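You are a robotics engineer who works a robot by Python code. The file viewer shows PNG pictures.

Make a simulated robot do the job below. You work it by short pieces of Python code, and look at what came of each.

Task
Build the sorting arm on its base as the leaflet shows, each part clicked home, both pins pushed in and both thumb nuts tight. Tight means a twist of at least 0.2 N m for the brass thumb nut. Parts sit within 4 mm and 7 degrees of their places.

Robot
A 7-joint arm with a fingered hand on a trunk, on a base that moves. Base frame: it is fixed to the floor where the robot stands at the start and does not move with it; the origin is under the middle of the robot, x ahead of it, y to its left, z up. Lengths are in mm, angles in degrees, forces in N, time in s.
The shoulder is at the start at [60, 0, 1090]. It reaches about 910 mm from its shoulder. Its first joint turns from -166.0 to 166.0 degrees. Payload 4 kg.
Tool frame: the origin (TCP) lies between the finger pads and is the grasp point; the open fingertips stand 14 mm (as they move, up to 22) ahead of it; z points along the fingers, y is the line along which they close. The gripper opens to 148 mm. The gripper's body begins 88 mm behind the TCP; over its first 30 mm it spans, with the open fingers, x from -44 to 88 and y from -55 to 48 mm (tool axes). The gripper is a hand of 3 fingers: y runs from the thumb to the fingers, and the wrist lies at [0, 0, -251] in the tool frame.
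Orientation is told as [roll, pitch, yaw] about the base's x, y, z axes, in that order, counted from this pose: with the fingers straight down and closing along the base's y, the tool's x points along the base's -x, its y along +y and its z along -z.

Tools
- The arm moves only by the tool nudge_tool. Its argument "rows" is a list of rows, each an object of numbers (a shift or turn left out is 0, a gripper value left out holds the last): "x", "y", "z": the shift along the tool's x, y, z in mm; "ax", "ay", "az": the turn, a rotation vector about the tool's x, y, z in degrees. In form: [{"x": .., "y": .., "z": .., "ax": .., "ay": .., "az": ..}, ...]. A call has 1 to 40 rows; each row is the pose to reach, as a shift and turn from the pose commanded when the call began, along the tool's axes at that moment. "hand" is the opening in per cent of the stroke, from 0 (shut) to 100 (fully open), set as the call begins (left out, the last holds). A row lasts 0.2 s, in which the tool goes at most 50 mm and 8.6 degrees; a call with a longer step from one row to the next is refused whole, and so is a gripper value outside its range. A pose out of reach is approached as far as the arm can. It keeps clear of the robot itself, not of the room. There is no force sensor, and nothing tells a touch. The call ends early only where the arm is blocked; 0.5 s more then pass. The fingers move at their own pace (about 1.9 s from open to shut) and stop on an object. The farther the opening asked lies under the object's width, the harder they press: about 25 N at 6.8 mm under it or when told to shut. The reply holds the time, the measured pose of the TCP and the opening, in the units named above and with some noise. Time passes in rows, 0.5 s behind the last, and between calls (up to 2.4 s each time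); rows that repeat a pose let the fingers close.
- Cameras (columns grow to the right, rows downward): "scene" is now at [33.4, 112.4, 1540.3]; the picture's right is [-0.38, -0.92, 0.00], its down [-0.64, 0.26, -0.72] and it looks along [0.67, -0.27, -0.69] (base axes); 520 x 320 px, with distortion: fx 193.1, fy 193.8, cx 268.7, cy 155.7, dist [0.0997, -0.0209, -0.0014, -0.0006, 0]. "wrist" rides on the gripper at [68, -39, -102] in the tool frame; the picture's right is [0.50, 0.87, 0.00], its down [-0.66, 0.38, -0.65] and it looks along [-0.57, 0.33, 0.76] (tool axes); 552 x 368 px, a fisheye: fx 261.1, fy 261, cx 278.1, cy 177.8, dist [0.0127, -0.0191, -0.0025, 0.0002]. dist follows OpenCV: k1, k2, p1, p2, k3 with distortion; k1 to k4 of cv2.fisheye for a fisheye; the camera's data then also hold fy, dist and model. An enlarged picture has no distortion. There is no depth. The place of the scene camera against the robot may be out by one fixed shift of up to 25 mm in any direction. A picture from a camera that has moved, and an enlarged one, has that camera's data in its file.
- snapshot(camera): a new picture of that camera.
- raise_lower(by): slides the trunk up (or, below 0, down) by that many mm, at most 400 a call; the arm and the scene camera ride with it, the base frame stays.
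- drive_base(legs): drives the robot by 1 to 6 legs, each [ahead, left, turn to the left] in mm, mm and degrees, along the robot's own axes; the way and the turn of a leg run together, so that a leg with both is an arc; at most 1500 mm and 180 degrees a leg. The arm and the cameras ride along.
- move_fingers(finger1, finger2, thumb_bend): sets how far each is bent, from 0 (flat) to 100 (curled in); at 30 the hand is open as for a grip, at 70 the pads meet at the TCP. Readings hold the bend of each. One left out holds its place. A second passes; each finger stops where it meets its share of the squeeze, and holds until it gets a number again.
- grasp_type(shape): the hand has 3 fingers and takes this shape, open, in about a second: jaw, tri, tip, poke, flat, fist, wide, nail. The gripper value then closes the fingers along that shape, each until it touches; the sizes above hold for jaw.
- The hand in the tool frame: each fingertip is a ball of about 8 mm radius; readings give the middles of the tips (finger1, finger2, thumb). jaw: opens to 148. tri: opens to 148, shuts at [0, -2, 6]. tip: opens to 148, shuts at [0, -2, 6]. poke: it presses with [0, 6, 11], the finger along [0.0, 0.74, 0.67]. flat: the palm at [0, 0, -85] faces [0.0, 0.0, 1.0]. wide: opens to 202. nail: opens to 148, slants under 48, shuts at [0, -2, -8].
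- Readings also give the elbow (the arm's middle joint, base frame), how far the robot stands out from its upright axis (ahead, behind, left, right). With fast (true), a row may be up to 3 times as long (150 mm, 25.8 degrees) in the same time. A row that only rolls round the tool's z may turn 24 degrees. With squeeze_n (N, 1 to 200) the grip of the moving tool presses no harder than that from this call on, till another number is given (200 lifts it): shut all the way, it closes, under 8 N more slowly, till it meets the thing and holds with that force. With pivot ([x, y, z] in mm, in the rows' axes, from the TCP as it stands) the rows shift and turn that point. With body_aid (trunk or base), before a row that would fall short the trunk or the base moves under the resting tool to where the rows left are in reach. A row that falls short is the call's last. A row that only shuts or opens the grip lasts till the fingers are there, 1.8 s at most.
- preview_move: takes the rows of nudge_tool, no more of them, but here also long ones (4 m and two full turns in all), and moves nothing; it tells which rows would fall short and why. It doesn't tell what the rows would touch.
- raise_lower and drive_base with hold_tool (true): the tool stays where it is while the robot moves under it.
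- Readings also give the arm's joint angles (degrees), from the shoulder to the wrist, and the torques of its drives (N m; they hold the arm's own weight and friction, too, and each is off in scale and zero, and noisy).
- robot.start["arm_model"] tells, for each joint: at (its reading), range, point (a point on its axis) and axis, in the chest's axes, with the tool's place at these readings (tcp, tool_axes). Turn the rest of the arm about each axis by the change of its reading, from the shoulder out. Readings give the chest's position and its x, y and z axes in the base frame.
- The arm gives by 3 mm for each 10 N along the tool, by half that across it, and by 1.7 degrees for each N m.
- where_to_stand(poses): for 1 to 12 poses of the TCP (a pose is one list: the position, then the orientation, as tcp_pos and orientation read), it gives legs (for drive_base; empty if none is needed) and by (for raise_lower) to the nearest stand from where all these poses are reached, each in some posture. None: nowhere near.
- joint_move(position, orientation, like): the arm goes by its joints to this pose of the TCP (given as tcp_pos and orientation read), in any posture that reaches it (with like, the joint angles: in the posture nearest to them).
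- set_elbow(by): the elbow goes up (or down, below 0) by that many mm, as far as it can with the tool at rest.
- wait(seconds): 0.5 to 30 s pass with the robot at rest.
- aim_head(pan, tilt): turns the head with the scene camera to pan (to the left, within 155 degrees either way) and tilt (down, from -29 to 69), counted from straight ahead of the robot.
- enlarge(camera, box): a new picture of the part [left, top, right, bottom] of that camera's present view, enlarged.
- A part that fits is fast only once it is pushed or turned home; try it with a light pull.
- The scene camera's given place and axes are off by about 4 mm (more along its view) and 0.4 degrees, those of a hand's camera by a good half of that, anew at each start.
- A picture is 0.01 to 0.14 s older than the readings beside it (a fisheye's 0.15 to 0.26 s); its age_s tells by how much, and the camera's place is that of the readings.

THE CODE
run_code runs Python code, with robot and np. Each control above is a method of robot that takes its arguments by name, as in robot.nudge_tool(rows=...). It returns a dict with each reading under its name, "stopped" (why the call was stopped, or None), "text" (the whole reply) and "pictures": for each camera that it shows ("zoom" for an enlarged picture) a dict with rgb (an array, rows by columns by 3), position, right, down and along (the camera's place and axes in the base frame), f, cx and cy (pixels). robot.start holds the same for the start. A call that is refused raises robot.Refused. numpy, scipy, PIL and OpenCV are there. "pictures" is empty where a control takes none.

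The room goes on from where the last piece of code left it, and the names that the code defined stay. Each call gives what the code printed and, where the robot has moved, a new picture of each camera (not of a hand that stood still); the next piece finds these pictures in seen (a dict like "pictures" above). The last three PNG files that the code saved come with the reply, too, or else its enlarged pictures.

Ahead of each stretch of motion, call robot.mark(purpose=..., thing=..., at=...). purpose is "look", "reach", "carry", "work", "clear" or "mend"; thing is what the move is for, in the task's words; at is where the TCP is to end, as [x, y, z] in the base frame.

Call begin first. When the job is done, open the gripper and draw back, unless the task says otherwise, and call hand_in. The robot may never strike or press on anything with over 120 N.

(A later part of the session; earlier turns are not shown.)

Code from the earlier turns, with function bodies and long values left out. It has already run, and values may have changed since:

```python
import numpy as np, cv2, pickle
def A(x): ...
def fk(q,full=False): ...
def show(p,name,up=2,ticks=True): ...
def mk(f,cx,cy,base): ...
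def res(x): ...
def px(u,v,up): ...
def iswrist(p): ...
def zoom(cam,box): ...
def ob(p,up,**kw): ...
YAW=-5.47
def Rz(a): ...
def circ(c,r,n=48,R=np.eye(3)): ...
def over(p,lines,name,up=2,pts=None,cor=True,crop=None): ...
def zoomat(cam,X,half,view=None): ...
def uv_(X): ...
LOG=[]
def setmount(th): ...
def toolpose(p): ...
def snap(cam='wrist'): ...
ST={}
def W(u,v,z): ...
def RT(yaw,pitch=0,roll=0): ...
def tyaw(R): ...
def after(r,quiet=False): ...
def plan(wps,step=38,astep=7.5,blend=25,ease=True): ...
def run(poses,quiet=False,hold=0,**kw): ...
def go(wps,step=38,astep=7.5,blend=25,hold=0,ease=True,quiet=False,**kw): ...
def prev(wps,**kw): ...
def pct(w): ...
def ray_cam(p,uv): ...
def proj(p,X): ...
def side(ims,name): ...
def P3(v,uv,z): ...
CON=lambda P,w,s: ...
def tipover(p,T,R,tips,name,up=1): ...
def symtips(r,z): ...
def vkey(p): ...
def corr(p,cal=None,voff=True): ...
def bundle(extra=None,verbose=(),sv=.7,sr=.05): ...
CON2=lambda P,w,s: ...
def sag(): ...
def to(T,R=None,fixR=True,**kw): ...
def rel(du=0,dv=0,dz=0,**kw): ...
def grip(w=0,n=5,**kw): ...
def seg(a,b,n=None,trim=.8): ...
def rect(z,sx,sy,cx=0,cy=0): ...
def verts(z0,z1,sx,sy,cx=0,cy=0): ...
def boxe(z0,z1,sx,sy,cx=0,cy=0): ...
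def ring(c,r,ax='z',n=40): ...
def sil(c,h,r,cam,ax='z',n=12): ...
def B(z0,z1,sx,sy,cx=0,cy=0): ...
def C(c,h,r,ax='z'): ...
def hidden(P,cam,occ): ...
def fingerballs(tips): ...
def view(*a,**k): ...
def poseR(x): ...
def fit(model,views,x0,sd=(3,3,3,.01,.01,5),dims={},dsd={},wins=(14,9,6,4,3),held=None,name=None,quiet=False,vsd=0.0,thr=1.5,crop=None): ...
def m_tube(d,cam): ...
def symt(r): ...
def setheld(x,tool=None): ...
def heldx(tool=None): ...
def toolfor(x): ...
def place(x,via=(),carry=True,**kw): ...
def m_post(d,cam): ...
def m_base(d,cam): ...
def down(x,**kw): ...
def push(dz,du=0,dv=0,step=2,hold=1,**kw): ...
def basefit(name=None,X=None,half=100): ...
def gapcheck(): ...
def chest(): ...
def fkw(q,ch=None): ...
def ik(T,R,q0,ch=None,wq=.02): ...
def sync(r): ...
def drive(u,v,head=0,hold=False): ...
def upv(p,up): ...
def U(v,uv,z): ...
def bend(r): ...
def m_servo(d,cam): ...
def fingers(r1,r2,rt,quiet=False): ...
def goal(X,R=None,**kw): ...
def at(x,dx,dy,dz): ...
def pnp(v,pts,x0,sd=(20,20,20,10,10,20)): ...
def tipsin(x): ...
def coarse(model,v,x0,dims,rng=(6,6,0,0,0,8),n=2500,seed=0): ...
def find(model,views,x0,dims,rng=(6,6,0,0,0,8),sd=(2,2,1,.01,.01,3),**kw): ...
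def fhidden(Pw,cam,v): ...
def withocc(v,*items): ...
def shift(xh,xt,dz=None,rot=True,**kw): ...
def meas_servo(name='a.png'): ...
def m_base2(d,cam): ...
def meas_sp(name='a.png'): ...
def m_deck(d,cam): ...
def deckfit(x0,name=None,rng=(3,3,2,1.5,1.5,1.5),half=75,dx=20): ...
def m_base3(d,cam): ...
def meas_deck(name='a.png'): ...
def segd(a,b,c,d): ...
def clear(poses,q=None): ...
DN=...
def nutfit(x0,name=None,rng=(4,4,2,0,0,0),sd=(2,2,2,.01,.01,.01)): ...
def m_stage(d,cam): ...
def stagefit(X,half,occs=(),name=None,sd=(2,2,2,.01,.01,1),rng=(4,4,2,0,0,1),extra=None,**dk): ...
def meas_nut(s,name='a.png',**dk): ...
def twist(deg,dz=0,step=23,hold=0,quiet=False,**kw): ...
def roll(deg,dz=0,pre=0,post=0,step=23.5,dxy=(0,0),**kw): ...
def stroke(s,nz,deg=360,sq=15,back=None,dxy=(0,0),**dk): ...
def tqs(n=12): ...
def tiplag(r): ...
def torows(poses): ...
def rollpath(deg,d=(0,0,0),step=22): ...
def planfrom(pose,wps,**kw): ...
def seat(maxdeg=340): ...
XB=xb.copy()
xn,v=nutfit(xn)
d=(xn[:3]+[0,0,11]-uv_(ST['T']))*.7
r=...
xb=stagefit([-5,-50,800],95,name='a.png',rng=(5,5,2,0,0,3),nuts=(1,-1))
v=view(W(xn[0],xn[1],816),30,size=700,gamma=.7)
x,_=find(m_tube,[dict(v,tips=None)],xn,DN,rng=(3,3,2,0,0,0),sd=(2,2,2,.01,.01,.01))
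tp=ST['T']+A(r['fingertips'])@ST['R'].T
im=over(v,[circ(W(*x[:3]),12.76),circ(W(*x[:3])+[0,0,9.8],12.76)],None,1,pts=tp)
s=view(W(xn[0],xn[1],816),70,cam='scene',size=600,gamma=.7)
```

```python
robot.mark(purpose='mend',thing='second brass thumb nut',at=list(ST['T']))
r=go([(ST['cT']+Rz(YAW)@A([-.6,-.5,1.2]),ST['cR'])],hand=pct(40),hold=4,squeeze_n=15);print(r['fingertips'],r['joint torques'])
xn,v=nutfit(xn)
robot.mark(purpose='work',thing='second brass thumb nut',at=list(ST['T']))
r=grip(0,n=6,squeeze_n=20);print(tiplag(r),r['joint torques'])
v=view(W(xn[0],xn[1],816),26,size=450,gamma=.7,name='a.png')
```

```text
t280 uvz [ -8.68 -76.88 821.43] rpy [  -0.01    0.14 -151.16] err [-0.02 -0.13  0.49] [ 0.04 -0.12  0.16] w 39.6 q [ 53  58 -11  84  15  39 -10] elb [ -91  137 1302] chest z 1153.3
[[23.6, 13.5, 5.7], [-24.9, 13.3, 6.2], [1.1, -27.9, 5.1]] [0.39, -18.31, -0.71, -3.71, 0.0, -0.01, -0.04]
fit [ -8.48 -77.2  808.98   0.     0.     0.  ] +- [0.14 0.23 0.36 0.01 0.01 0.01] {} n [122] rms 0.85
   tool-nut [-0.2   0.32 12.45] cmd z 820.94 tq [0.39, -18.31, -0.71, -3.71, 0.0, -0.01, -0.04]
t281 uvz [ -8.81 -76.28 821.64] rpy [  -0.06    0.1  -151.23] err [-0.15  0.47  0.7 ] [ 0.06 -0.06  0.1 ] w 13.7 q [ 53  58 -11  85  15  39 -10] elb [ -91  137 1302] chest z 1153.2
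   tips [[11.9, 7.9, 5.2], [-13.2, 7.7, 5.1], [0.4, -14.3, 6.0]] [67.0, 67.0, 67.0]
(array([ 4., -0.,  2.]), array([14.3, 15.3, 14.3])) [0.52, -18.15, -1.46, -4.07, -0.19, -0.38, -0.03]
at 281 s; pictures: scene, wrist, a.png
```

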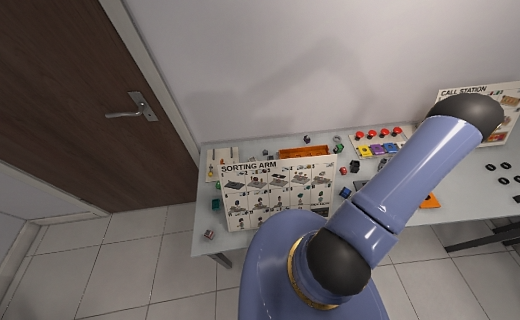

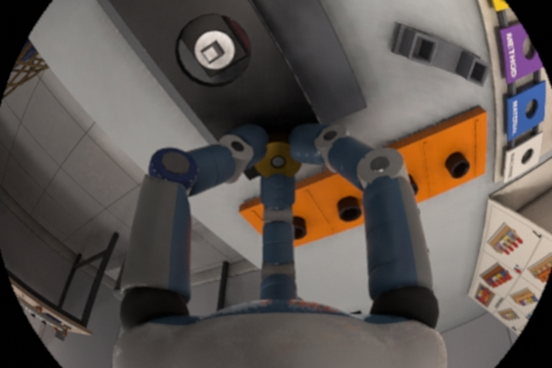

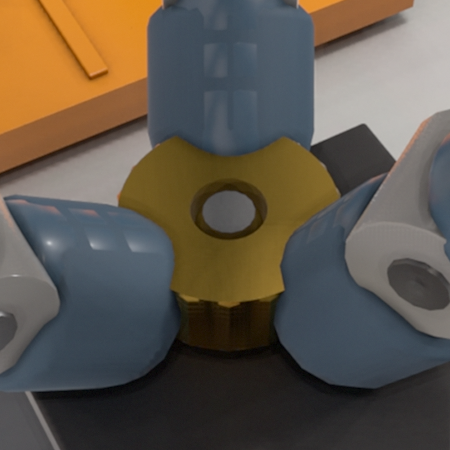

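```python
import os
import inspect
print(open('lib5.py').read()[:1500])
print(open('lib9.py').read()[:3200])
print(ST['r']['text'])
v=view(ST['T']+ST['R']@A([0,0,8]),45,size=800,gamma=.7)
s=view(W(-8,-50,805),110,cam='scene',size=800,gamma=.7)
side([v,s],'a.png')
```

```text
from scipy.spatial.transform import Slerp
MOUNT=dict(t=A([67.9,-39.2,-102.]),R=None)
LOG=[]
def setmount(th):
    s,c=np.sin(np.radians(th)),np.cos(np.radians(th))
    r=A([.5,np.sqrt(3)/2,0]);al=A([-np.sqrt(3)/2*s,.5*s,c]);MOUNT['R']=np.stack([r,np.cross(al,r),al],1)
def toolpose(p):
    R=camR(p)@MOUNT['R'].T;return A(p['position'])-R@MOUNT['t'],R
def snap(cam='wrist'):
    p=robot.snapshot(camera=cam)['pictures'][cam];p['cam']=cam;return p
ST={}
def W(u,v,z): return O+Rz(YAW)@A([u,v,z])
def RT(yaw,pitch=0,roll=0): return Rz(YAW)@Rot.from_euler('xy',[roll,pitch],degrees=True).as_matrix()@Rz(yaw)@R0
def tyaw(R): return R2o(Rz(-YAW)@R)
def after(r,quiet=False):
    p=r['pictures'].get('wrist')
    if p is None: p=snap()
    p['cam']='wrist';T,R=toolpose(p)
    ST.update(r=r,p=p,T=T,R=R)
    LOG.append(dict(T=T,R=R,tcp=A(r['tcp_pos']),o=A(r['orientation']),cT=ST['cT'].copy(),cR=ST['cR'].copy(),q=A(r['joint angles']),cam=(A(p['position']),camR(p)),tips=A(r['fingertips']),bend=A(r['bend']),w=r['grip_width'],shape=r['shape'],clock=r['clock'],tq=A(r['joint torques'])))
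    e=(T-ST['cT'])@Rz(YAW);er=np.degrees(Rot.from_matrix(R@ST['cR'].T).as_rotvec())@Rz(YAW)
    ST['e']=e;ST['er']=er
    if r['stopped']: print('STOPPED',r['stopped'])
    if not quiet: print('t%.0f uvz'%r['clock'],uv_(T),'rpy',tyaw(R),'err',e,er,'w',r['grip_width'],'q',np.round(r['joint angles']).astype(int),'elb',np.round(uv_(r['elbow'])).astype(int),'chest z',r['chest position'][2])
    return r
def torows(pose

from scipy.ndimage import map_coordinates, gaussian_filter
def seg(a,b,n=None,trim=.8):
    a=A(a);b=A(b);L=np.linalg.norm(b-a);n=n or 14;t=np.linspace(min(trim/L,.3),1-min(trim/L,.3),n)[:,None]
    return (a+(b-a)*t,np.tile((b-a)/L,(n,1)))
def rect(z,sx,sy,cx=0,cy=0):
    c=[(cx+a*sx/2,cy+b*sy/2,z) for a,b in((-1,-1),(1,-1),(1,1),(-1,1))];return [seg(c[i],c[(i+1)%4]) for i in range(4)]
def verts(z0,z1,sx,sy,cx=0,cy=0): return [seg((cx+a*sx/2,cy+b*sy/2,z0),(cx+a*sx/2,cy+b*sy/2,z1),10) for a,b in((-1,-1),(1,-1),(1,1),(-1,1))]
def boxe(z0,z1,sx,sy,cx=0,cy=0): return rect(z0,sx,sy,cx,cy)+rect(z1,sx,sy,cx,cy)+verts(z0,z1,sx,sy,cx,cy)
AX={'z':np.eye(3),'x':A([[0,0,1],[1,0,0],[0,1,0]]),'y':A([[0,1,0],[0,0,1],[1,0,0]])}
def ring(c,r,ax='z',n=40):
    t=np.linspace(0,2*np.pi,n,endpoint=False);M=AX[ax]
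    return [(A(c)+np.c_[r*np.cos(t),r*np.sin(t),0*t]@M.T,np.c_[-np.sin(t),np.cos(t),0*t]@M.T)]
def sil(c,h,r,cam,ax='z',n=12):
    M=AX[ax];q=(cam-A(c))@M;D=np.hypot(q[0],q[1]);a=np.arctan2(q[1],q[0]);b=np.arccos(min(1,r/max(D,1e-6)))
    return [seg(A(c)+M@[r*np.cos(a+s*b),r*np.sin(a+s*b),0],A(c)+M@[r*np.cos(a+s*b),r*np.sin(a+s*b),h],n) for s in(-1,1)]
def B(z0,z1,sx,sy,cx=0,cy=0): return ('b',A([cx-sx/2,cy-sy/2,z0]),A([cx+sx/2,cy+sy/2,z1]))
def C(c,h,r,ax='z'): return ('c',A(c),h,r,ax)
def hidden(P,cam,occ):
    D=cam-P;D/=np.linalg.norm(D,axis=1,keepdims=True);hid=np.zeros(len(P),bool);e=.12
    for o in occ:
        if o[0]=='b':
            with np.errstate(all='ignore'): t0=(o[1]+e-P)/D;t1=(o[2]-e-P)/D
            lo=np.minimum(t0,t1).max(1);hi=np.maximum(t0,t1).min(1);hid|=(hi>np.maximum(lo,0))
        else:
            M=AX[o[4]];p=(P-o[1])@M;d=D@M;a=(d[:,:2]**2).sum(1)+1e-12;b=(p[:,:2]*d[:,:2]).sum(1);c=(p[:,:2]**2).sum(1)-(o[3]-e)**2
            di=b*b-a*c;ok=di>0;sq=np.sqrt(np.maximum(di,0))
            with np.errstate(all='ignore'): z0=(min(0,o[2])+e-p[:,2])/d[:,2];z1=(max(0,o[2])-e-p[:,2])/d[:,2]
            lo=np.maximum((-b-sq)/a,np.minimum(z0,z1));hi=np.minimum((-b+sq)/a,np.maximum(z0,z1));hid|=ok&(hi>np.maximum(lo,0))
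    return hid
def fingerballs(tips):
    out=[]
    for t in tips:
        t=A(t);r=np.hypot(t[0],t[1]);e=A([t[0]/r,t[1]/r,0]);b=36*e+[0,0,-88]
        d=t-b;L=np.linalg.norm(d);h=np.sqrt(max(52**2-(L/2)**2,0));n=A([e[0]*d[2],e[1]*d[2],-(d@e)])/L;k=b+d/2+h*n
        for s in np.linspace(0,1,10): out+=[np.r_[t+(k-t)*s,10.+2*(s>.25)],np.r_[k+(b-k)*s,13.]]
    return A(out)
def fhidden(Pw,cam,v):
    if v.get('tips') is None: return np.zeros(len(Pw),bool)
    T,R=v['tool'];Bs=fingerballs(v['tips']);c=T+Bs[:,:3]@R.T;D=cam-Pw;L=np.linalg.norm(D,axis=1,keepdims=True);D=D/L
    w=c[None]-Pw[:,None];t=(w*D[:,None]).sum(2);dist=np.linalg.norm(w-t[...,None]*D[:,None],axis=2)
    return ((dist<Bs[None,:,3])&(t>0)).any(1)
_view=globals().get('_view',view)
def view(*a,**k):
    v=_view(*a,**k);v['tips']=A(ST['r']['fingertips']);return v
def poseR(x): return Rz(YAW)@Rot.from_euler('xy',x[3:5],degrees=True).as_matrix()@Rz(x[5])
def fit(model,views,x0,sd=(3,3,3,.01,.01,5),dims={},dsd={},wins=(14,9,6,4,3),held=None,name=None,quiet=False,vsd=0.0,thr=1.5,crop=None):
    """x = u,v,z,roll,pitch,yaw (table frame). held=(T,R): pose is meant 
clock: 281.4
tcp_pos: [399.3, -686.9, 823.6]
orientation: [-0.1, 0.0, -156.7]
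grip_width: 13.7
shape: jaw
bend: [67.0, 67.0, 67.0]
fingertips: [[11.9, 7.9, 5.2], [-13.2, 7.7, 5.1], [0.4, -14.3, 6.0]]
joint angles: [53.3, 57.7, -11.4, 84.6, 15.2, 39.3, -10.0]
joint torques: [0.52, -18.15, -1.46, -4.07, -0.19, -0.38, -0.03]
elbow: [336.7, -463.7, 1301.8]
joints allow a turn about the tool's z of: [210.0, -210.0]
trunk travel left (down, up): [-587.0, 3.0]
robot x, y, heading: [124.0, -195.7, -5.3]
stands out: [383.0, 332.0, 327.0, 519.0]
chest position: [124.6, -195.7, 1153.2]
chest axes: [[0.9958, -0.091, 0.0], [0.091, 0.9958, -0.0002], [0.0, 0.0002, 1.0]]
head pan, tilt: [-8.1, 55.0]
at 281 s; pictures: a.png
```

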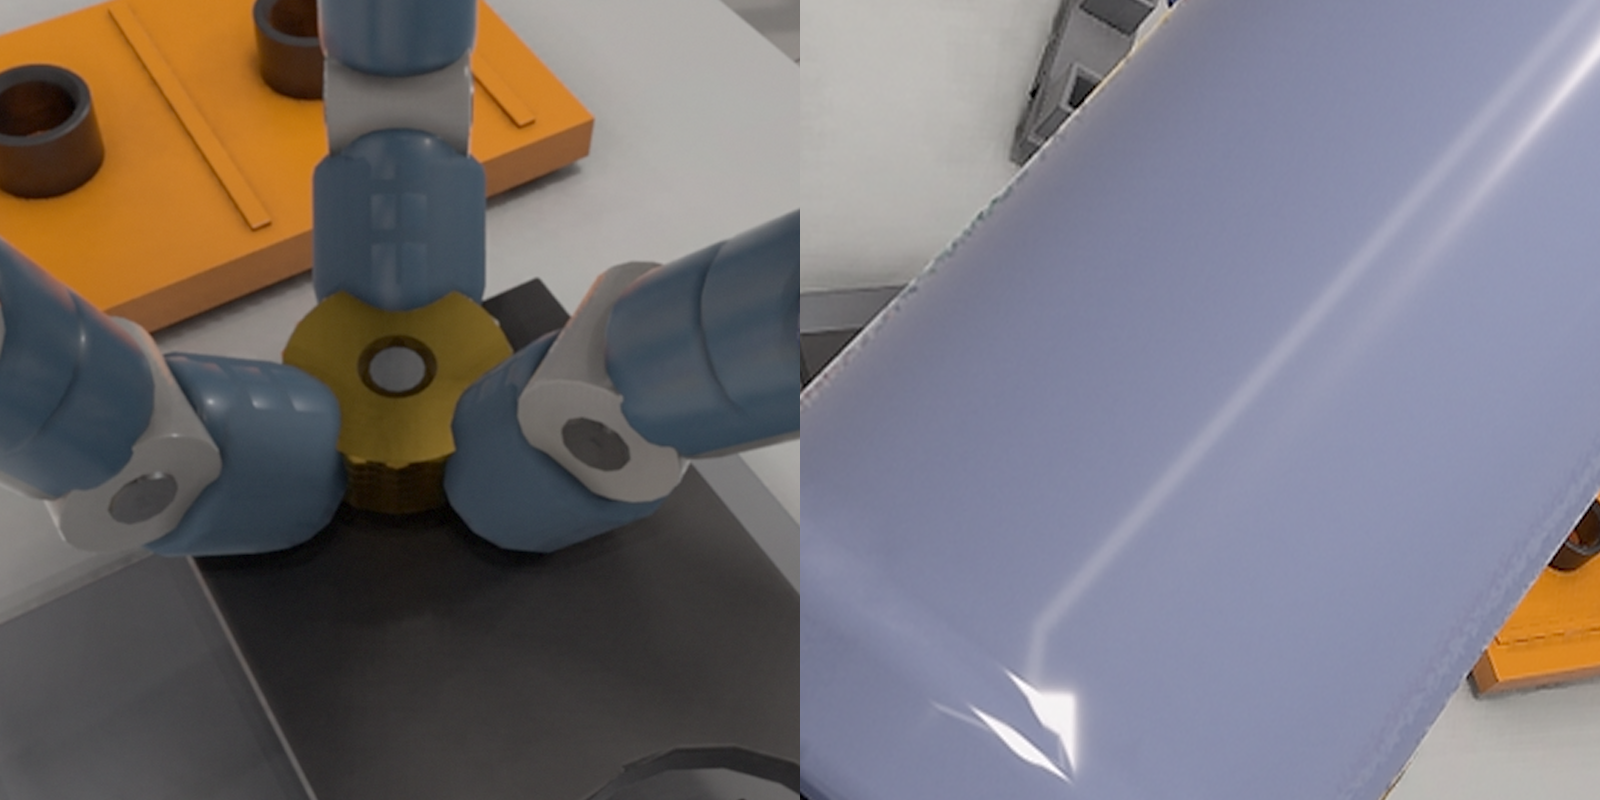

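```python
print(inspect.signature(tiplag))
robot.mark(purpose='work',thing='second brass thumb nut',at=[float(x) for x in ST['T']])
for i in range(4):
    r=roll(10,post=1,pre=1 if i==0 else 0)
    print('   tiplag',tiplag(r))
    if r['joint torques'][6]>0.40: break
    if np.max(np.abs(tiplag(r)))>16: break
v=view(ST['T']+ST['R']@A([0,0,8]),45,size=800,gamma=.7,name='a.png')
```

```text
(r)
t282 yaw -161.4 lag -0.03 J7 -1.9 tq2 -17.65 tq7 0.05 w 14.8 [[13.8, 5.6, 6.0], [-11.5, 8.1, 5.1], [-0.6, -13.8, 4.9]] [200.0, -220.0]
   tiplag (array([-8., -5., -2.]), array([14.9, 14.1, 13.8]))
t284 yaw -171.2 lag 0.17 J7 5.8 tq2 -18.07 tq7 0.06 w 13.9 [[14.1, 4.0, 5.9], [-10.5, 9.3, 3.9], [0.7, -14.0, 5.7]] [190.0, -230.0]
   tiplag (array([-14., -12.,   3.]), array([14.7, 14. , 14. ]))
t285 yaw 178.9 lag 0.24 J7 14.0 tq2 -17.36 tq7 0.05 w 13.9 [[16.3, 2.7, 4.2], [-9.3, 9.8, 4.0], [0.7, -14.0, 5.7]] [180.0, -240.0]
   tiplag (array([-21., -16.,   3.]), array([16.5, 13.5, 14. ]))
at 285 s; pictures: scene, wrist, a.png
```

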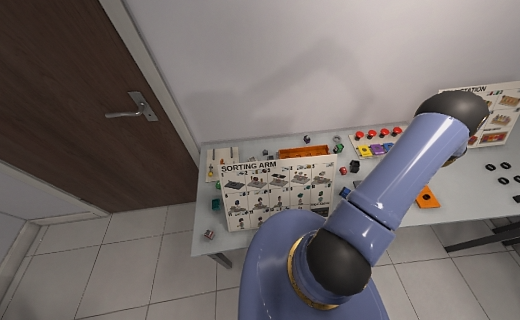

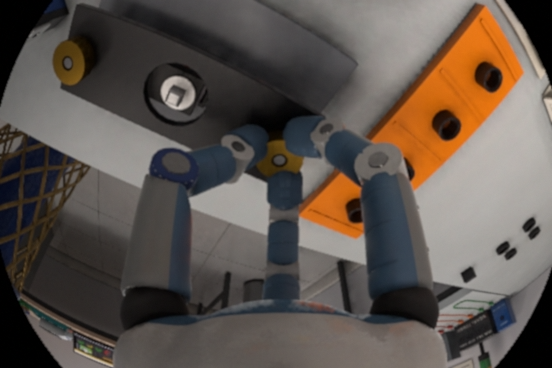

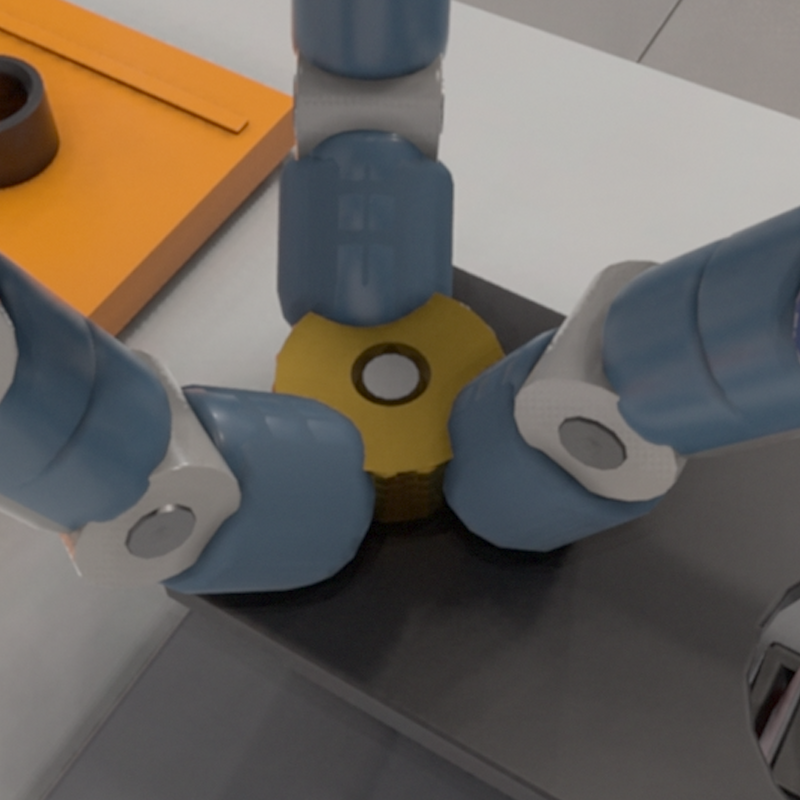

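```python
for L in LOG[-95:]:
    t=L['tips'];ang=np.degrees(np.arctan2(t[:,1],t[:,0]));lag=(ang-A([30,150,-90])+180)%360-180
    print('%.0f'%L['clock'],uv_(L['T']).round(1),'cz %.1f'%L['cT'][2],'yaw %.0f'%tyaw(L['R'])[2],'w',L['w'],'r',np.hypot(t[:,0],t[:,1]).round(1),'z',t[:,2],'lag',lag.round(),'tq',L['tq'][[1,3,6]],L['bend'])
```

```text
7 r [18.6 18.1 16.9] z [5.3 5.3 4.9] lag [0. 2. 2.] tq [-16.66  -3.03   0.06] [65. 65. 64.]
151 [ -2.6  57.8 825. ] cz 824.2 yaw 20 w 22.9 r [18.6 18.1 16.9] z [5.3 5.3 4.9] lag [0. 2. 2.] tq [-14.56  -2.38   0.02] [65. 65. 64.]
152 [ -2.9  59.  826.1] cz 825.4 yaw 12 w 23.4 r [17.6 17.6 16.9] z [4.4 5.  4.9] lag [-3.  3.  2.] tq [-14.96  -1.49   0.06] [65. 65. 64.]
153 [ -3.8  60.7 824.3] cz 825.0 yaw -103 w 24.6 r [17.6 17.2 16.9] z [4.4 5.6 4.9] lag [-3. -2.  2.] tq [-15.44  -2.28   0.03] [65. 65. 64.]
154 [ -5.8  60.8 824.9] cz 825.0 yaw -103 w 24.2 r [17.6 18.7 16.9] z [4.4 5.2 4.9] lag [-3.  1.  2.] tq [-15.68  -2.96   0.  ] [65. 65. 64.]
156 [ -3.   60.2 824.3] cz 824.2 yaw 22 w 24.4 r [17.5 17.6 16.9] z [5.6 4.8 4.9] lag [-2.  6.  2.] tq [-13.83  -0.65   0.09] [65. 65. 64.]
162 [ -3.2  61.3 827.2] cz 827.8 yaw 22 w 39.0 r [26.3 26.1 26.4] z [6.9 5.6 5.5] lag [ 1. -1. -1.] tq [-16.34  -2.72   0.04] [60. 60. 59.]
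167 [ -4.4  60.7 825. ] cz 826.5 yaw 22 w 26.1 r [17.1 18.4 18.1] z [5.4 4.6 5.2] lag [-1.  2. -2.] tq [-16.19  -2.22   0.02] [65. 65. 63.]
172 [ -3.5  60.7 824.5] cz 826.2 yaw 22 w 37.9 r [26.4 26.4 26.9] z [6.  5.7 5.5] lag [-1.  1.  1.] tq [-16.07  -2.67   0.06] [60. 60. 60.]
177 [ -4.1  60.1 822.5] cz 824.9 yaw 22 w 24.2 r [18.6 17.9 17.7] z [5.  5.6 4.5] lag [-3.  3. -0.] tq [-17.06  -3.14  -0.01] [65. 65. 63.]
182 [ -3.6  59.8 825.3] cz 824.7 yaw 22 w 37.8 r [26.6 27.5 26.1] z [5.8 5.6 5.5] lag [ 1.  0. -1.] tq [-15.66  -2.93  -0.02] [60. 60. 60.]
187 [ -3.9  59.7 824.2] cz 823.4 yaw 21 w 19.6 r [18.9 17.6 18.2] z [6.4 5.4 5.9] lag [-3. -3.  2.] tq [-15.6   -2.11   0.03] [65. 65. 65.]
193 [ -3.6  60.8 823.8] cz 824.1 yaw 22 w 38.6 r [27.5 26.  26.8] z [6.3 6.5 6. ] lag [0. 0. 0.] tq [-16.58  -2.74   0.08] [60. 60. 59.]
198 [  1.1  64.6 825.3] cz 822.8 yaw 22 w 21.5 r [13.5 12.6 17.6] z [-0.6  2.9  4.9] lag [66. 19.  0.] tq [-10.62   1.15   0.05] [72. 70. 63.]
201 [ -2.3  60.9 824.2] cz 823.7 yaw 142 w 38.6 r [27.  26.6 27.3] z [5.6 5.8 6.2] lag [ 3. -0. -0.] tq [-15.53  -2.86   0.05] [60. 60. 59.]
203 [ -4.1  60.5 822.1] cz 822.4 yaw 142 w 22.6 r [20.1 17.1 17.5] z [5.6 4.7 5.4] lag [ 4.  4. -1.] tq [-17.28  -4.14   0.04] [65. 66. 64.]
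204 [ -4.1  60.4 822.4] cz 822.4 yaw 132 w 22.4 r [19.1 15.8 17.5] z [4.9 5.2 5.4] lag [-4. -3. -1.] tq [-17.04  -3.99   0.02] [65. 66. 64.]
205 [ -3.8  62.1 821.3] cz 822.4 yaw 122 w 22.1 r [18.4 17.1 17.5] z [5.3 5.3 5.4] lag [ -6. -10.  -1.] tq [-17.65  -4.08   0.11] [65. 66. 64.]
206 [ -3.   60.4 822.6] cz 822.4 yaw 112 w 22.1 r [18.8 17.3 17.5] z [4.5 5.2 5.4] lag [-12. -14.  -1.] tq [-16.68  -2.86   0.31] [65. 66. 64.]
207 [ -4.2  60.5 821.4] cz 822.4 yaw 103 w 22.3 r [18.5 17.3 17.5] z [5.6 5.4 5.4] lag [-3. -0. -1.] tq [-16.99  -2.32   0.47] [65. 66. 64.]
208 [ -3.3  64.4 828.6] cz 822.4 yaw 102 w 40.2 r [19.4 28.3 28. ] z [0.5 6.6 6.1] lag [ 0. -0.  0.] tq [-8.71 -2.67  0.03] [66. 59. 60.]
210 [ -4.   60.7 864.2] cz 864.4 yaw 102 w 38.7 r [28.4 28.3 28. ] z [5.8 6.6 6.1] lag [ 2. -0.  0.] tq [-14.53  -3.19   0.06] [59. 59. 60.]
215 [-102.3  177.   790. ] cz 790.0 yaw 50 w 38.7 r [28.4 28.3 28. ] z [5.8 6.6 6.1] lag [ 2. -0.  0.] tq [-13.24  -0.1    0.01] [59. 59. 60.]
217 [-106.3  178.8  764.6] cz 763.1 yaw 50 w 39.2 r [28.4 28.3 28. ] z [5.8 6.6 6.1] lag [ 2. -0.  0.] tq [-11.64   0.32   0.02] [59. 59. 60.]
218 [-105.4  178.4  762.3] cz 762.6 yaw 50 w 24.0 r [18.6 18.1 16.8] z [4.8 4.8 5.2] lag [-2. -0. -0.] tq [-12.44   0.4    0.01] [65. 65. 64.]
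221 [ -3.6 -69.3 851.6] cz 852.7 yaw 15 w 24.3 r [17.2 17.8 16.8] z [4.4 4.9 5.2] lag [-0.  6. -0.] tq [-19.39  -4.11   0.06] [65. 65. 64.]
223 [ -3.5 -70.  832. ] cz 834.2 yaw 15 w 24.3 r [17.2 18.4 16.8] z [4.4 5.2 5.2] lag [-0. -0. -0.] tq [-19.63  -4.07   0.03] [65. 65. 64.]
223 [ -5.  -67.7 832. ] cz 833.2 yaw 15 w 24.3 r [17.2 18.2 16.8] z [4.4 5.6 5.2] lag [-0.  3. -0.] tq [-18.94  -4.16   0.02] [65. 65. 64.]
225 [ -4.5 -67.6 826.1] cz 825.7 yaw 15 w 24.2 r [17.2 18.2 16.8] z [4.4 5.6 5.2] lag [-0.  3. -0.] tq [-18.13  -3.38   0.01] [65. 65. 64.]
229 [ -6.3 -68.9 822.9] cz 823.9 yaw 24 w 24.3 r [16.2 18.3 17.6] z [4.3 3.9 5.8] lag [4. 5. 2.] tq [-16.82  -2.16   0.09] [66. 65. 64.]
234 [ -5.9 -67.7 827.6] cz 828.1 yaw 15 w 38.8 r [26.3 26.6 27.5] z [6.1 4.4 6. ] lag [-1.  2. -1.] tq [-19.23  -3.73   0.08] [60. 60. 59.]
239 [ -4.9 -66.7 826.8] cz 826.8 yaw 25 w 23.3 r [17.  18.1 18.1] z [4.7 4.4 4.7] lag [0. 5. 0.] tq [-18.24  -3.04   0.06] [65. 65. 64.]
244 [ -6.  -68.  825.9] cz 827.0 yaw 15 w 39.1 r [26.6 26.2 25.7] z [6.2 4.9 5.9] lag [0. 3. 0.] tq [-19.52  -3.68   0.05] [60. 60. 60.]
249 [ -4.7 -69.4 824.7] cz 825.8 yaw 25 w 22.3 r [16.9 18.3 18.2] z [5.3 5.1 4.7] lag [-1. -0. -1.] tq [-21.47  -3.81   0.09] [65. 65. 64.]
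254 [ -3.9 -68.5 825.6] cz 825.7 yaw 15 w 39.0 r [25.7 26.5 26.4] z [5.3 5.6 6. ] lag [-1.  1.  0.] tq [-19.45  -3.53   0.04] [60. 60. 59.]
259 [ -4.8 -67.3 824.9] cz 824.4 yaw 25 w 26.6 r [18.3 17.1 18.1] z [4.4 5.  3.9] lag [ 1.  4. -1.] tq [-20.46  -3.36  -0.01] [65. 65. 63.]
264 [ -5.7 -70.  824. ] cz 824.1 yaw 15 w 39.1 r [26.7 26.6 27.7] z [4.9 6.1 5.8] lag [ 1. -1.  1.] tq [-19.66  -3.73   0.05] [60. 60. 59.]
266 [ -5.  -69.9 823.1] cz 824.0 yaw -9 w 22.3 r [17.7 18.2 17.1] z [5.3 4.8 6. ] lag [-2. -3. -1.] tq [-21.12  -5.96   0.04] [66. 65. 64.]
266 [ -6.3 -68.5 823.2] cz 824.0 yaw -32 w 22.3 r [17.7 17.9 17.1] z [5.3 5.1 6. ] lag [-2. -1. -1.] tq [-21.51  -5.2    0.05] [66. 65. 64.]
267 [ -5.3 -68.3 822.6] cz 823.9 yaw -55 w 22.1 r [17.7 17.5 17.1] z [5.3 6.1 6. ] lag [-2. -1. -1.] tq [-21.01  -5.76   0.05] [65. 65. 64.]
268 [ -5.7 -68.6 822.9] cz 823.8 yaw -77 w 22.1 r [17.5 17.1 17.1] z [5.1 6.2 6. ] lag [-3. -4. -1.] tq [-20.21  -4.1    0.19] [65. 65. 64.]
268 [ -5.9 -67.9 823.2] cz 823.8 yaw -87 w 22.1 r [17.5 17.4 16.7] z [5.1 4.6 4.5] lag [-3. -7. -2.] tq [-20.11  -5.03   0.24] [65. 65. 64.]
269 [ -5.5 -67.5 823.2] cz 823.7 yaw -97 w 22.2 r [17.5 17.4 17.6] z [4.8 4.6 4.5] lag [-8. -7. -0.] tq [-20.31  -5.26   0.22] [65. 65. 64.]
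270 [ -4.7 -67.  823.1] cz 823.7 yaw -107 w 22.2 r [17.3 18.  17.6] z [4.9 5.2 4.5] lag [ -8. -10.  -0.] tq [-21.31  -6.33   0.25] [66. 65. 64.]
270 [ -4.6 -67.4 822.3] cz 823.6 yaw -117 w 22.0 r [17.2 18.  17.6] z [4.3 5.2 4.5] lag [-12. -10.  -0.] tq [-21.53  -5.23   0.29] [66. 65. 64.]
271 [ -1.8 -61.8 824.3] cz 823.6 yaw -127 w 20.1 r [11.6 15.8  7.4] z [ 1.  -4.3  0.4] lag [28. 83.  4.] tq [-23.06  -9.2    0.12] [71. 75. 66.]
273 [ -6.  -68.3 831.6] cz 831.6 yaw -127 w 39.2 r [28.6 29.7 27.6] z [6.1 6.3 5.8] lag [-0. -1. -0.] tq [-19.33  -4.42   0.02] [59. 59. 59.]
274 [ -7.1 -76.3 821.8] cz 821.0 yaw -127 w 39.9 r [28.6 29.2 27.6] z [6.1 5.7 5.8] lag [-0.  1. -0.] tq [-18.22  -3.74  -0.04] [59. 59. 59.]
276 [ -8.2 -77.1 821.4] cz 820.0 yaw -127 w 19.7 r [13.  13.7 14.3] z [4.4 3.6 3.8] lag [ 3. -0. -2.] tq [-20.03  -4.48   0.01] [68. 68. 65.]
276 [ -7.1 -76.7 821.3] cz 819.9 yaw -135 w 19.4 r [14.  13.4 14.3] z [3.9 3.8 3.8] lag [-10.  -5.  -2.] tq [-18.76  -4.33   0.07] [68. 68. 65.]
277 [ -7.6 -77.1 821.5] cz 819.8 yaw -143 w 19.3 r [15.  12.9 14.3] z [4.8 2.2 3.8] lag [-15. -14.  -2.] tq [-19.18  -4.34   0.21] [68. 69. 65.]
278 [ -7.  -75.7 820.1] cz 819.7 yaw -151 w 19.1 r [12.9 14.2 14.3] z [3.1 4.6 3.8] lag [-22. -15.  -2.] tq [-19.76  -4.31   0.  ] [69. 68. 65.]
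280 [ -8.7 -76.9 821.4] cz 820.9 yaw -151 w 39.6 r [27.2 28.2 27.9] z [5.7 6.2 5.1] lag [-0.  2.  2.] tq [-18.31  -3.71  -0.04] [59. 60. 59.]
281 [ -8.8 -76.3 821.6] cz 820.9 yaw -151 w 13.7 r [14.3 15.3 14.3] z [5.2 5.1 6. ] lag [ 4. -0.  2.] tq [-18.15  -4.07  -0.03] [67. 67. 67.]
282 [ -6.7 -77.1 823. ] cz 820.9 yaw -161 w 14.8 r [14.9 14.1 13.8] z [6.  5.1 4.9] lag [-8. -5. -2.] tq [-17.65  -3.86   0.05] [66. 67. 66.]
284 [ -8.7 -77.9 822.7] cz 820.9 yaw -171 w 13.9 r [14.7 14.  14. ] z [5.9 3.9 5.7] lag [-14. -12.   3.] tq [-18.07  -4.18   0.06] [66. 68. 67.]
285 [ -9.1 -76.4 821.2] cz 820.9 yaw 179 w 13.9 r [16.5 13.5 14. ] z [4.2 4.  5.7] lag [-21. -16.   3.] tq [-17.36  -4.58   0.05] [67. 68. 67.]
at 285 s; pictures: none, as the robot has not moved
```

```python
robot.mark(purpose='mend',thing='second brass thumb nut',at=[float(x) for x in ST['T']])
r=run([(ST['cT'],ST['cR'])]*3,hand=pct(39));print(tiplag(r),r['joint torques'])
r=roll(22,post=2);print(tiplag(r))
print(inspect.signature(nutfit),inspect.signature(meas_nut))
v=view(ST['T']+ST['R']@A([0,0,8]),35,size=800,gamma=.7)
x,d=find(m_tube,[v],[-8.6,-76.4,809.2,0,0,0],DN,rng=(3,3,1,0,0,0),sd=(2,2,1.5,.01,.01,.01),name='a.png')
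print(x[:3]-uv_(ST['T']),tipsin(x))
```

```text
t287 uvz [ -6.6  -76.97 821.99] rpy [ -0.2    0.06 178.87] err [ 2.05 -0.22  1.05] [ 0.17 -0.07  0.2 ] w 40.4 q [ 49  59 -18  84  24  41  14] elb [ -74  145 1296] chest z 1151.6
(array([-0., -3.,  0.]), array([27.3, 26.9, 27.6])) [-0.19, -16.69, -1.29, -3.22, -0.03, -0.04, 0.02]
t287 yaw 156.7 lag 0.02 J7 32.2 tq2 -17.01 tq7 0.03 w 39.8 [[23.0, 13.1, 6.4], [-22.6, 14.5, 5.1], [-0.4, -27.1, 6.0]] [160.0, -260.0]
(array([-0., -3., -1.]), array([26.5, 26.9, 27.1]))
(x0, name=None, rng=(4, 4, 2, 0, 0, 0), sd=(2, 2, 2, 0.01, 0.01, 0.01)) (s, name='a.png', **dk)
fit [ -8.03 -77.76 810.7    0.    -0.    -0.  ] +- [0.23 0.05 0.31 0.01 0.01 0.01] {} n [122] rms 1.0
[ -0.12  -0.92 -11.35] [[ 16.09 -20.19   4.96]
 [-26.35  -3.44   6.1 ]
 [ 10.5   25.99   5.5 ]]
at 287 s; pictures: scene, wrist, a.png
```

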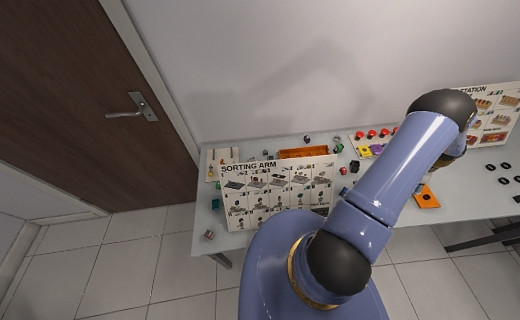

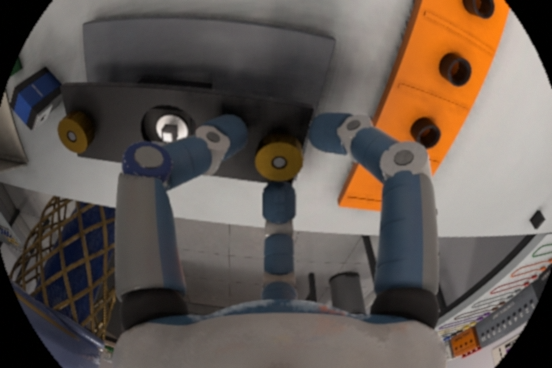

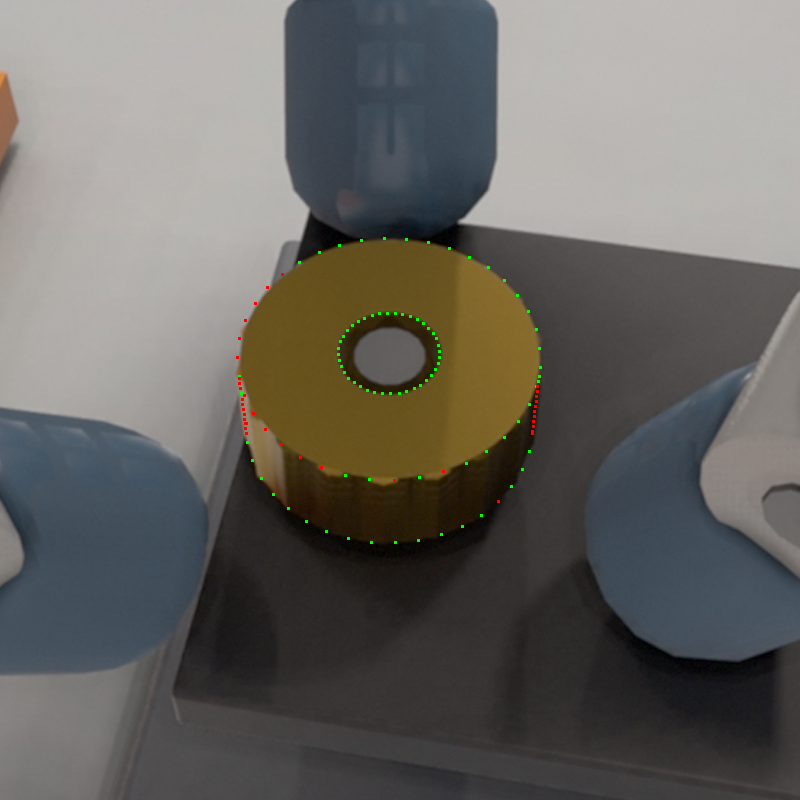

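```python
robot.mark(purpose='work',thing='second brass thumb nut',at=[float(x) for x in ST['T']])
r=rel(-0.1,-0.8,0.6,hold=4,hand=pct(17),squeeze_n=14);print(tiplag(r),r['bend'],r['fingertips'],r['joint torques'])
```

```text
t288 uvz [ -9.31 -77.78 820.02] rpy [ -0.28   0.16 156.81] err [-0.56 -0.23 -1.52] [ 0.16 -0.27  0.14] w 24.3 q [ 46  60 -22  84  30  42  32] elb [ -66  152 1293] chest z 1151.6
(array([ 4., -2., -1.]), array([15.9, 14.8, 15.5])) [67.0, 68.0, 64.0] [[13.2, 8.9, 4.3], [-12.6, 7.8, 3.0], [-0.2, -15.5, 3.4]] [-0.34, -20.31, -2.03, -4.26, 0.06, -0.09, 0.06]
at 289 s; pictures: scene, wrist
```

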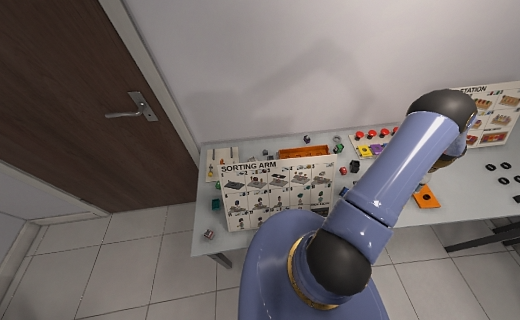

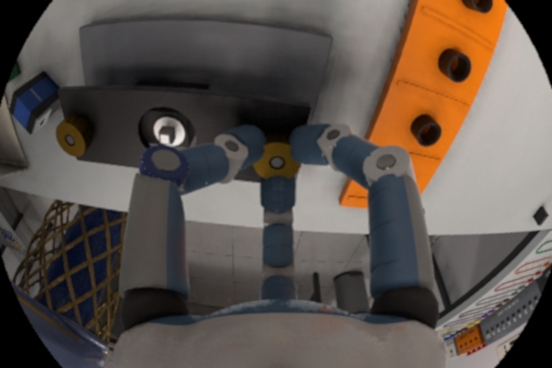

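```python
v=view(ST['T']+ST['R']@A([0,0,8]),35,size=800,gamma=.6)
x2,d=find(m_tube,[v],[-8.6,-77.4,810,0,0,0],DN,rng=(3,3,2,0,0,0),sd=(2,2,2.5,.01,.01,.01),name='b.png')
print(x2[:3]-uv_(ST['T']),tipsin(x2))
vl=view(W(-3,52,812),25,size=800,gamma=.6)
side([v,vl],'a.png')
```

```text
fit [ -8.79 -77.41 809.86   0.    -0.     0.  ] +- [0.35 0.07 0.47 0.01 0.01 0.01] {} n [66] rms 0.77
[  0.52   0.37 -10.16] [[  8.13 -13.73   5.85]
 [-15.16  -2.57   7.08]
 [  5.41  13.97   6.83]]
at 289 s; pictures: b.png, a.png
```

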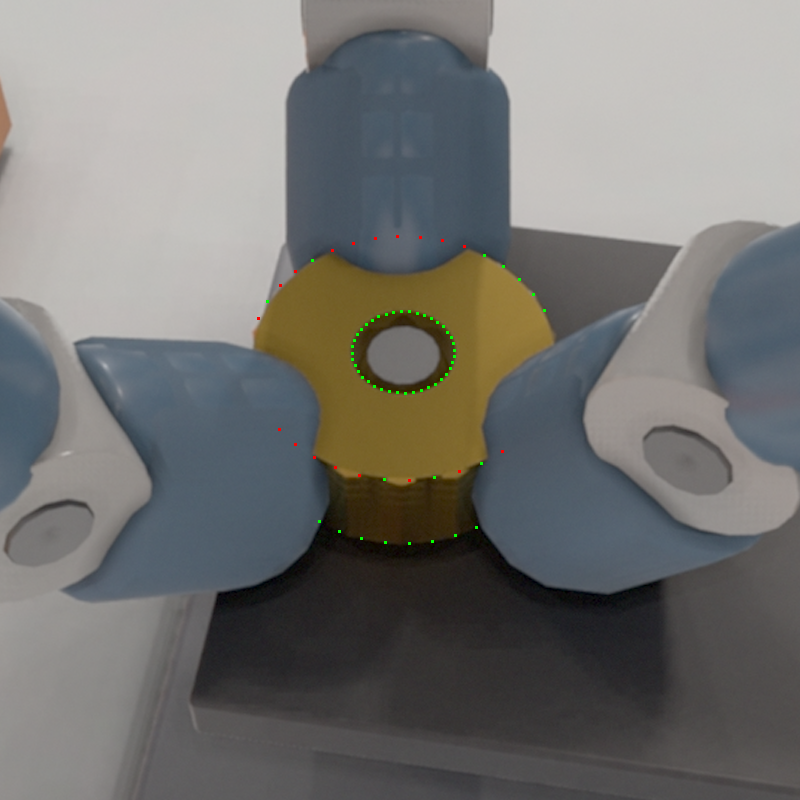

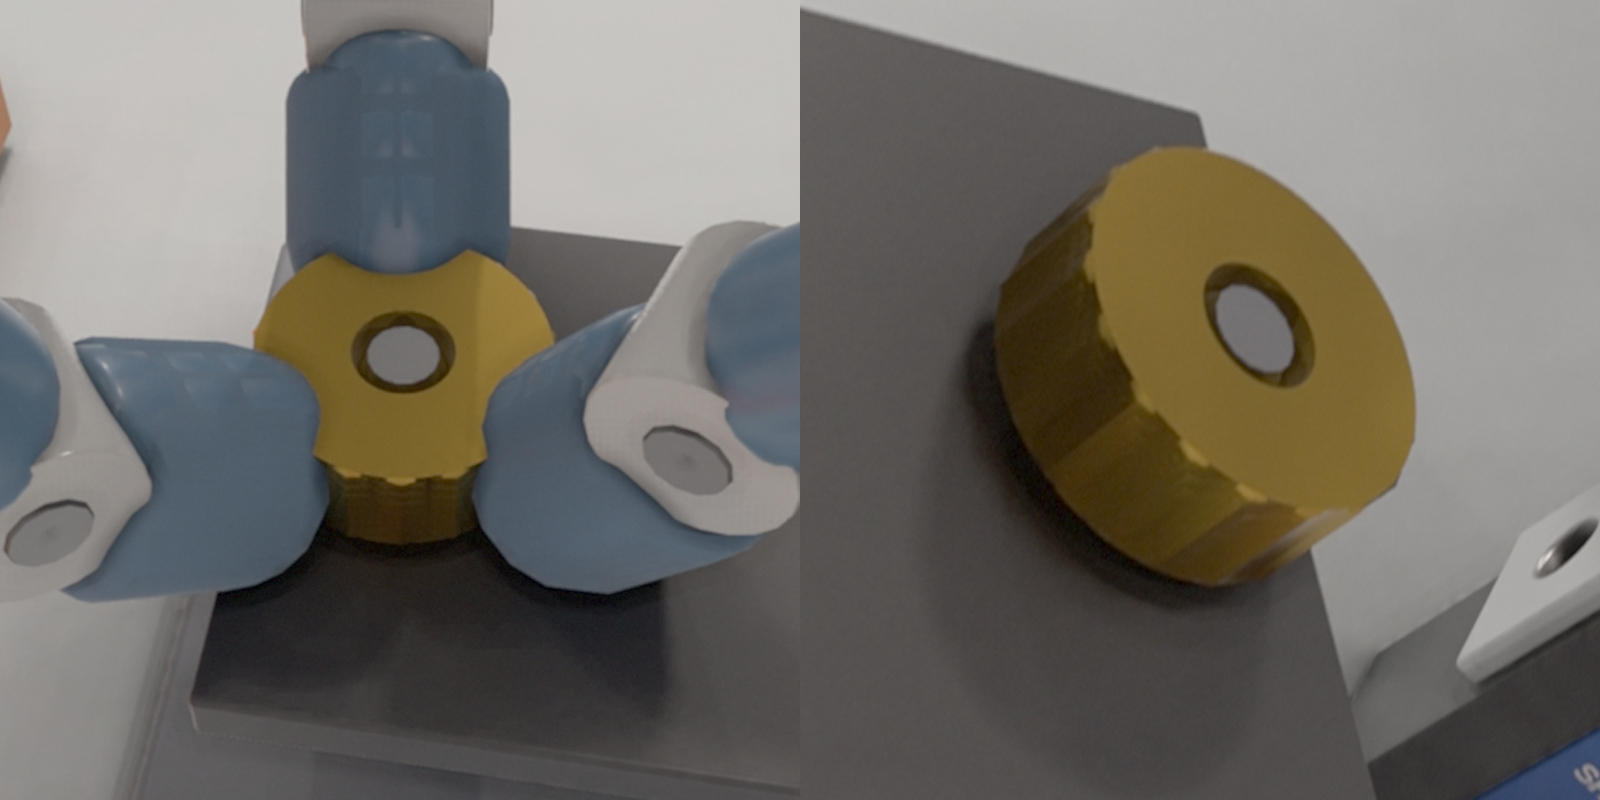

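```python
robot.mark(purpose='mend',thing='second brass thumb nut',at=[float(x) for x in ST['T']+[0,0,2]])
r=run([(ST['cT'],ST['cR'])]*2,hand=pct(38));print(tiplag(r),r['joint torques'])
r=rel(0,0,1.6,hold=1)
v=view(ST['T']+ST['R']@A([0,0,8]),35,size=800,gamma=.7)
x,d=find(m_tube,[v],[-8.6,-77.4,810,0,0,0],DN,rng=(3,3,1,0,0,0),sd=(2,2,1.5,.01,.01,.01),name='a.png')
print(x[:3]-uv_(ST['T']),tipsin(x),ST['cT'][2])
```

```text
t290 uvz [ -7.24 -78.06 820.69] rpy [ -0.22   0.22 156.92] err [ 1.51 -0.51 -0.85] [ 0.08 -0.29  0.25] w 38.4 q [ 46  60 -22  84  30  42  32] elb [ -66  152 1293] chest z 1151.7
(array([0., 1., 1.]), array([27. , 26.4, 26.7])) [-0.61, -18.14, -1.78, -3.44, 0.07, -0.05, 0.04]
t291 uvz [ -9.47 -77.47 821.81] rpy [ -0.26   0.09 156.96] err [-0.71  0.08 -1.33] [ 0.16 -0.2   0.29] w 38.4 q [ 46  60 -22  85  30  42  32] elb [ -68  153 1294] chest z 1151.6
fit [ -8.39 -77.08 810.33  -0.    -0.    -0.  ] +- [0.22 0.05 0.31 0.01 0.01 0.01] {} n [119] rms 0.95
[  1.07   0.39 -11.48] [[ 15.06 -22.     5.76]
 [-27.68  -2.41   5.18]
 [  9.76  24.05   5.6 ]] 823.1401528692628
at 291 s; pictures: scene, wrist, a.png
```

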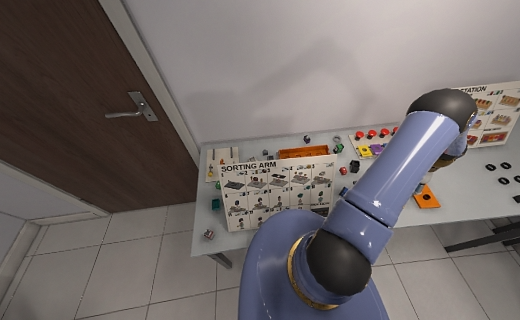

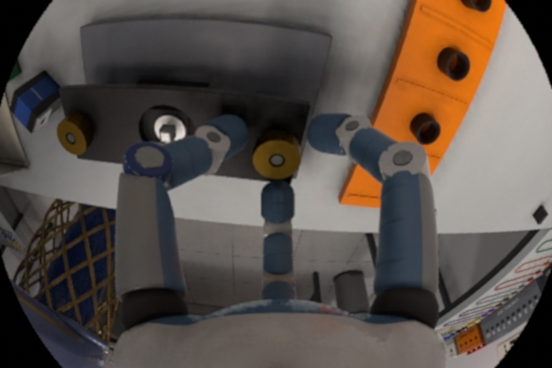

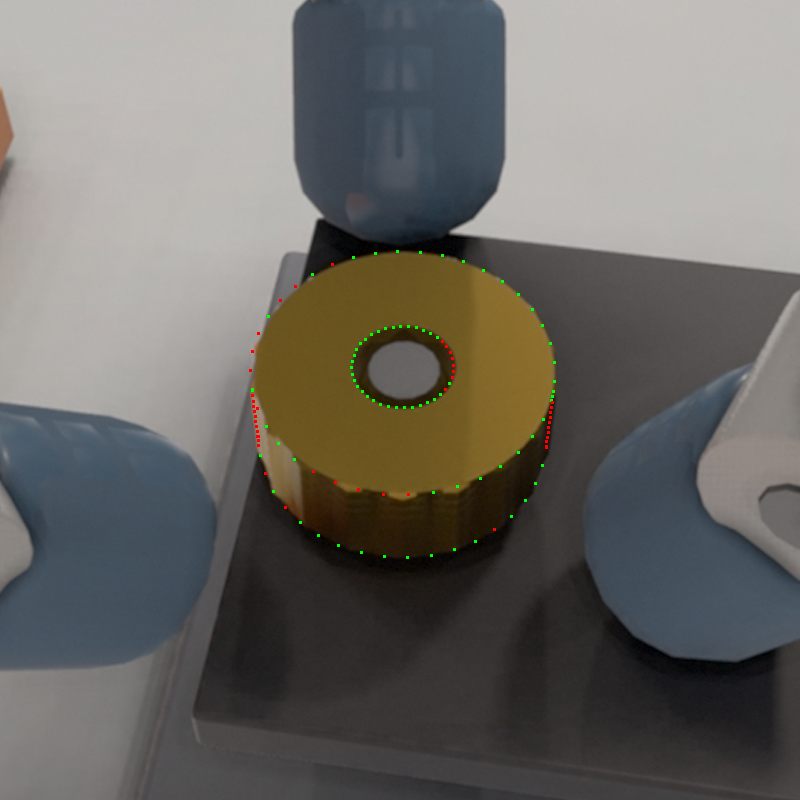

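```python
robot.mark(purpose='work',thing='second brass thumb nut',at=[float(x) for x in ST['T']+[0,0,1.7]])
r=rel(0.7,0.3,1.7,hold=5,hand=0,squeeze_n=20);print(tiplag(r),r['bend'],r['fingertips'],r['joint torques'])
v=view(ST['T']+ST['R']@A([0,0,8]),35,size=800,gamma=.6)
x2,d=find(m_tube,[v],[-8.6,-77.4,810,0,0,0],DN,rng=(3,3,2,0,0,0),sd=(2,2,2.5,.01,.01,.01),name='a.png')
print(x2[:3]-uv_(ST['T']),tipsin(x2))
```

```text
t293 uvz [ -7.79 -76.74 824.  ] rpy [ -0.36   0.13 156.94] err [ 0.27  0.51 -0.84] [ 0.25 -0.27  0.27] w 21.1 q [ 46  59 -22  85  30  42  32] elb [ -67  152 1293] chest z 1151.6
(array([-3., -0., -0.]), array([17.4, 17.3, 16.9])) [65.0, 65.0, 64.0] [[15.6, 7.8, 5.0], [-15.0, 8.7, 4.5], [-0.1, -16.9, 5.1]] [0.63, -22.12, -3.53, -6.28, -0.04, -0.66, 0.1]
fit [ -8.24 -77.2  810.48   0.    -0.    -0.  ] +- [0.31 0.06 0.43 0.01 0.01 0.01] {} n [72] rms 0.73
[ -0.45  -0.46 -13.52] [[ 11.77 -12.8    8.5 ]
 [-16.74  -1.65   8.93]
 [  7.    16.07   8.53]]
at 293 s; pictures: scene, wrist, a.png
```

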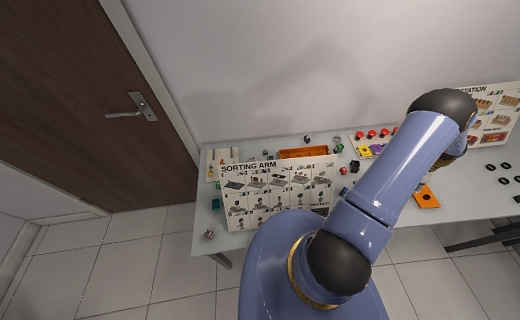

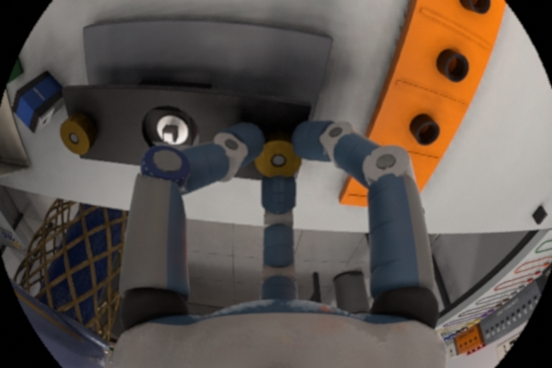

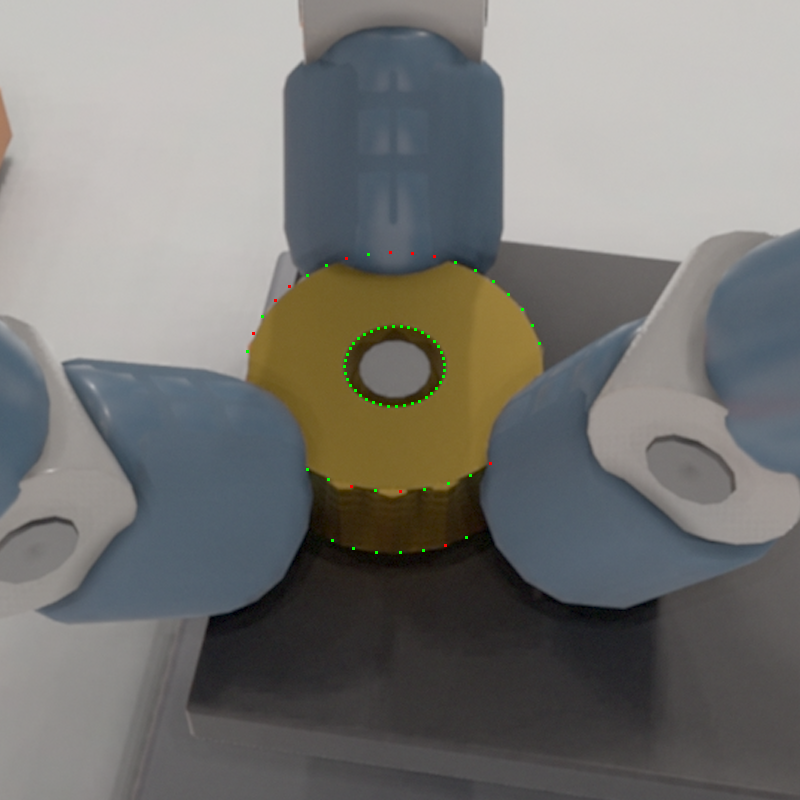

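```python
for i in range(4):
    r=roll(9,dz=0.3,post=1)
    lg,rr=tiplag(r);print('   tiplag',lg,rr)
    if r['joint torques'][6]>0.37: break
    if np.max(np.abs(lg))>13: break
v=view(ST['T']+ST['R']@A([0,0,8]),35,size=700,gamma=.7,name='a.png')
```

```text
t293 yaw 147.8 lag 0.14 J7 39.7 tq2 -22.27 tq7 0.22 w 21.3 [[16.6, 6.5, 5.0], [-13.3, 11.1, 5.3], [-0.6, -16.7, 5.8]] [150.0, -270.0]
   tiplag [ -9. -10.  -2.] [17.8 17.3 16.7]
t294 yaw 138.8 lag 0.17 J7 47.3 tq2 -20.09 tq7 0.24 w 20.6 [[16.1, 4.4, 4.7], [-13.6, 12.0, 6.3], [0.2, -17.0, 5.1]] [140.0, -280.0]
   tiplag [-15. -11.   1.] [16.7 18.1 17. ]
at 294 s; pictures: scene, wrist, a.png
```

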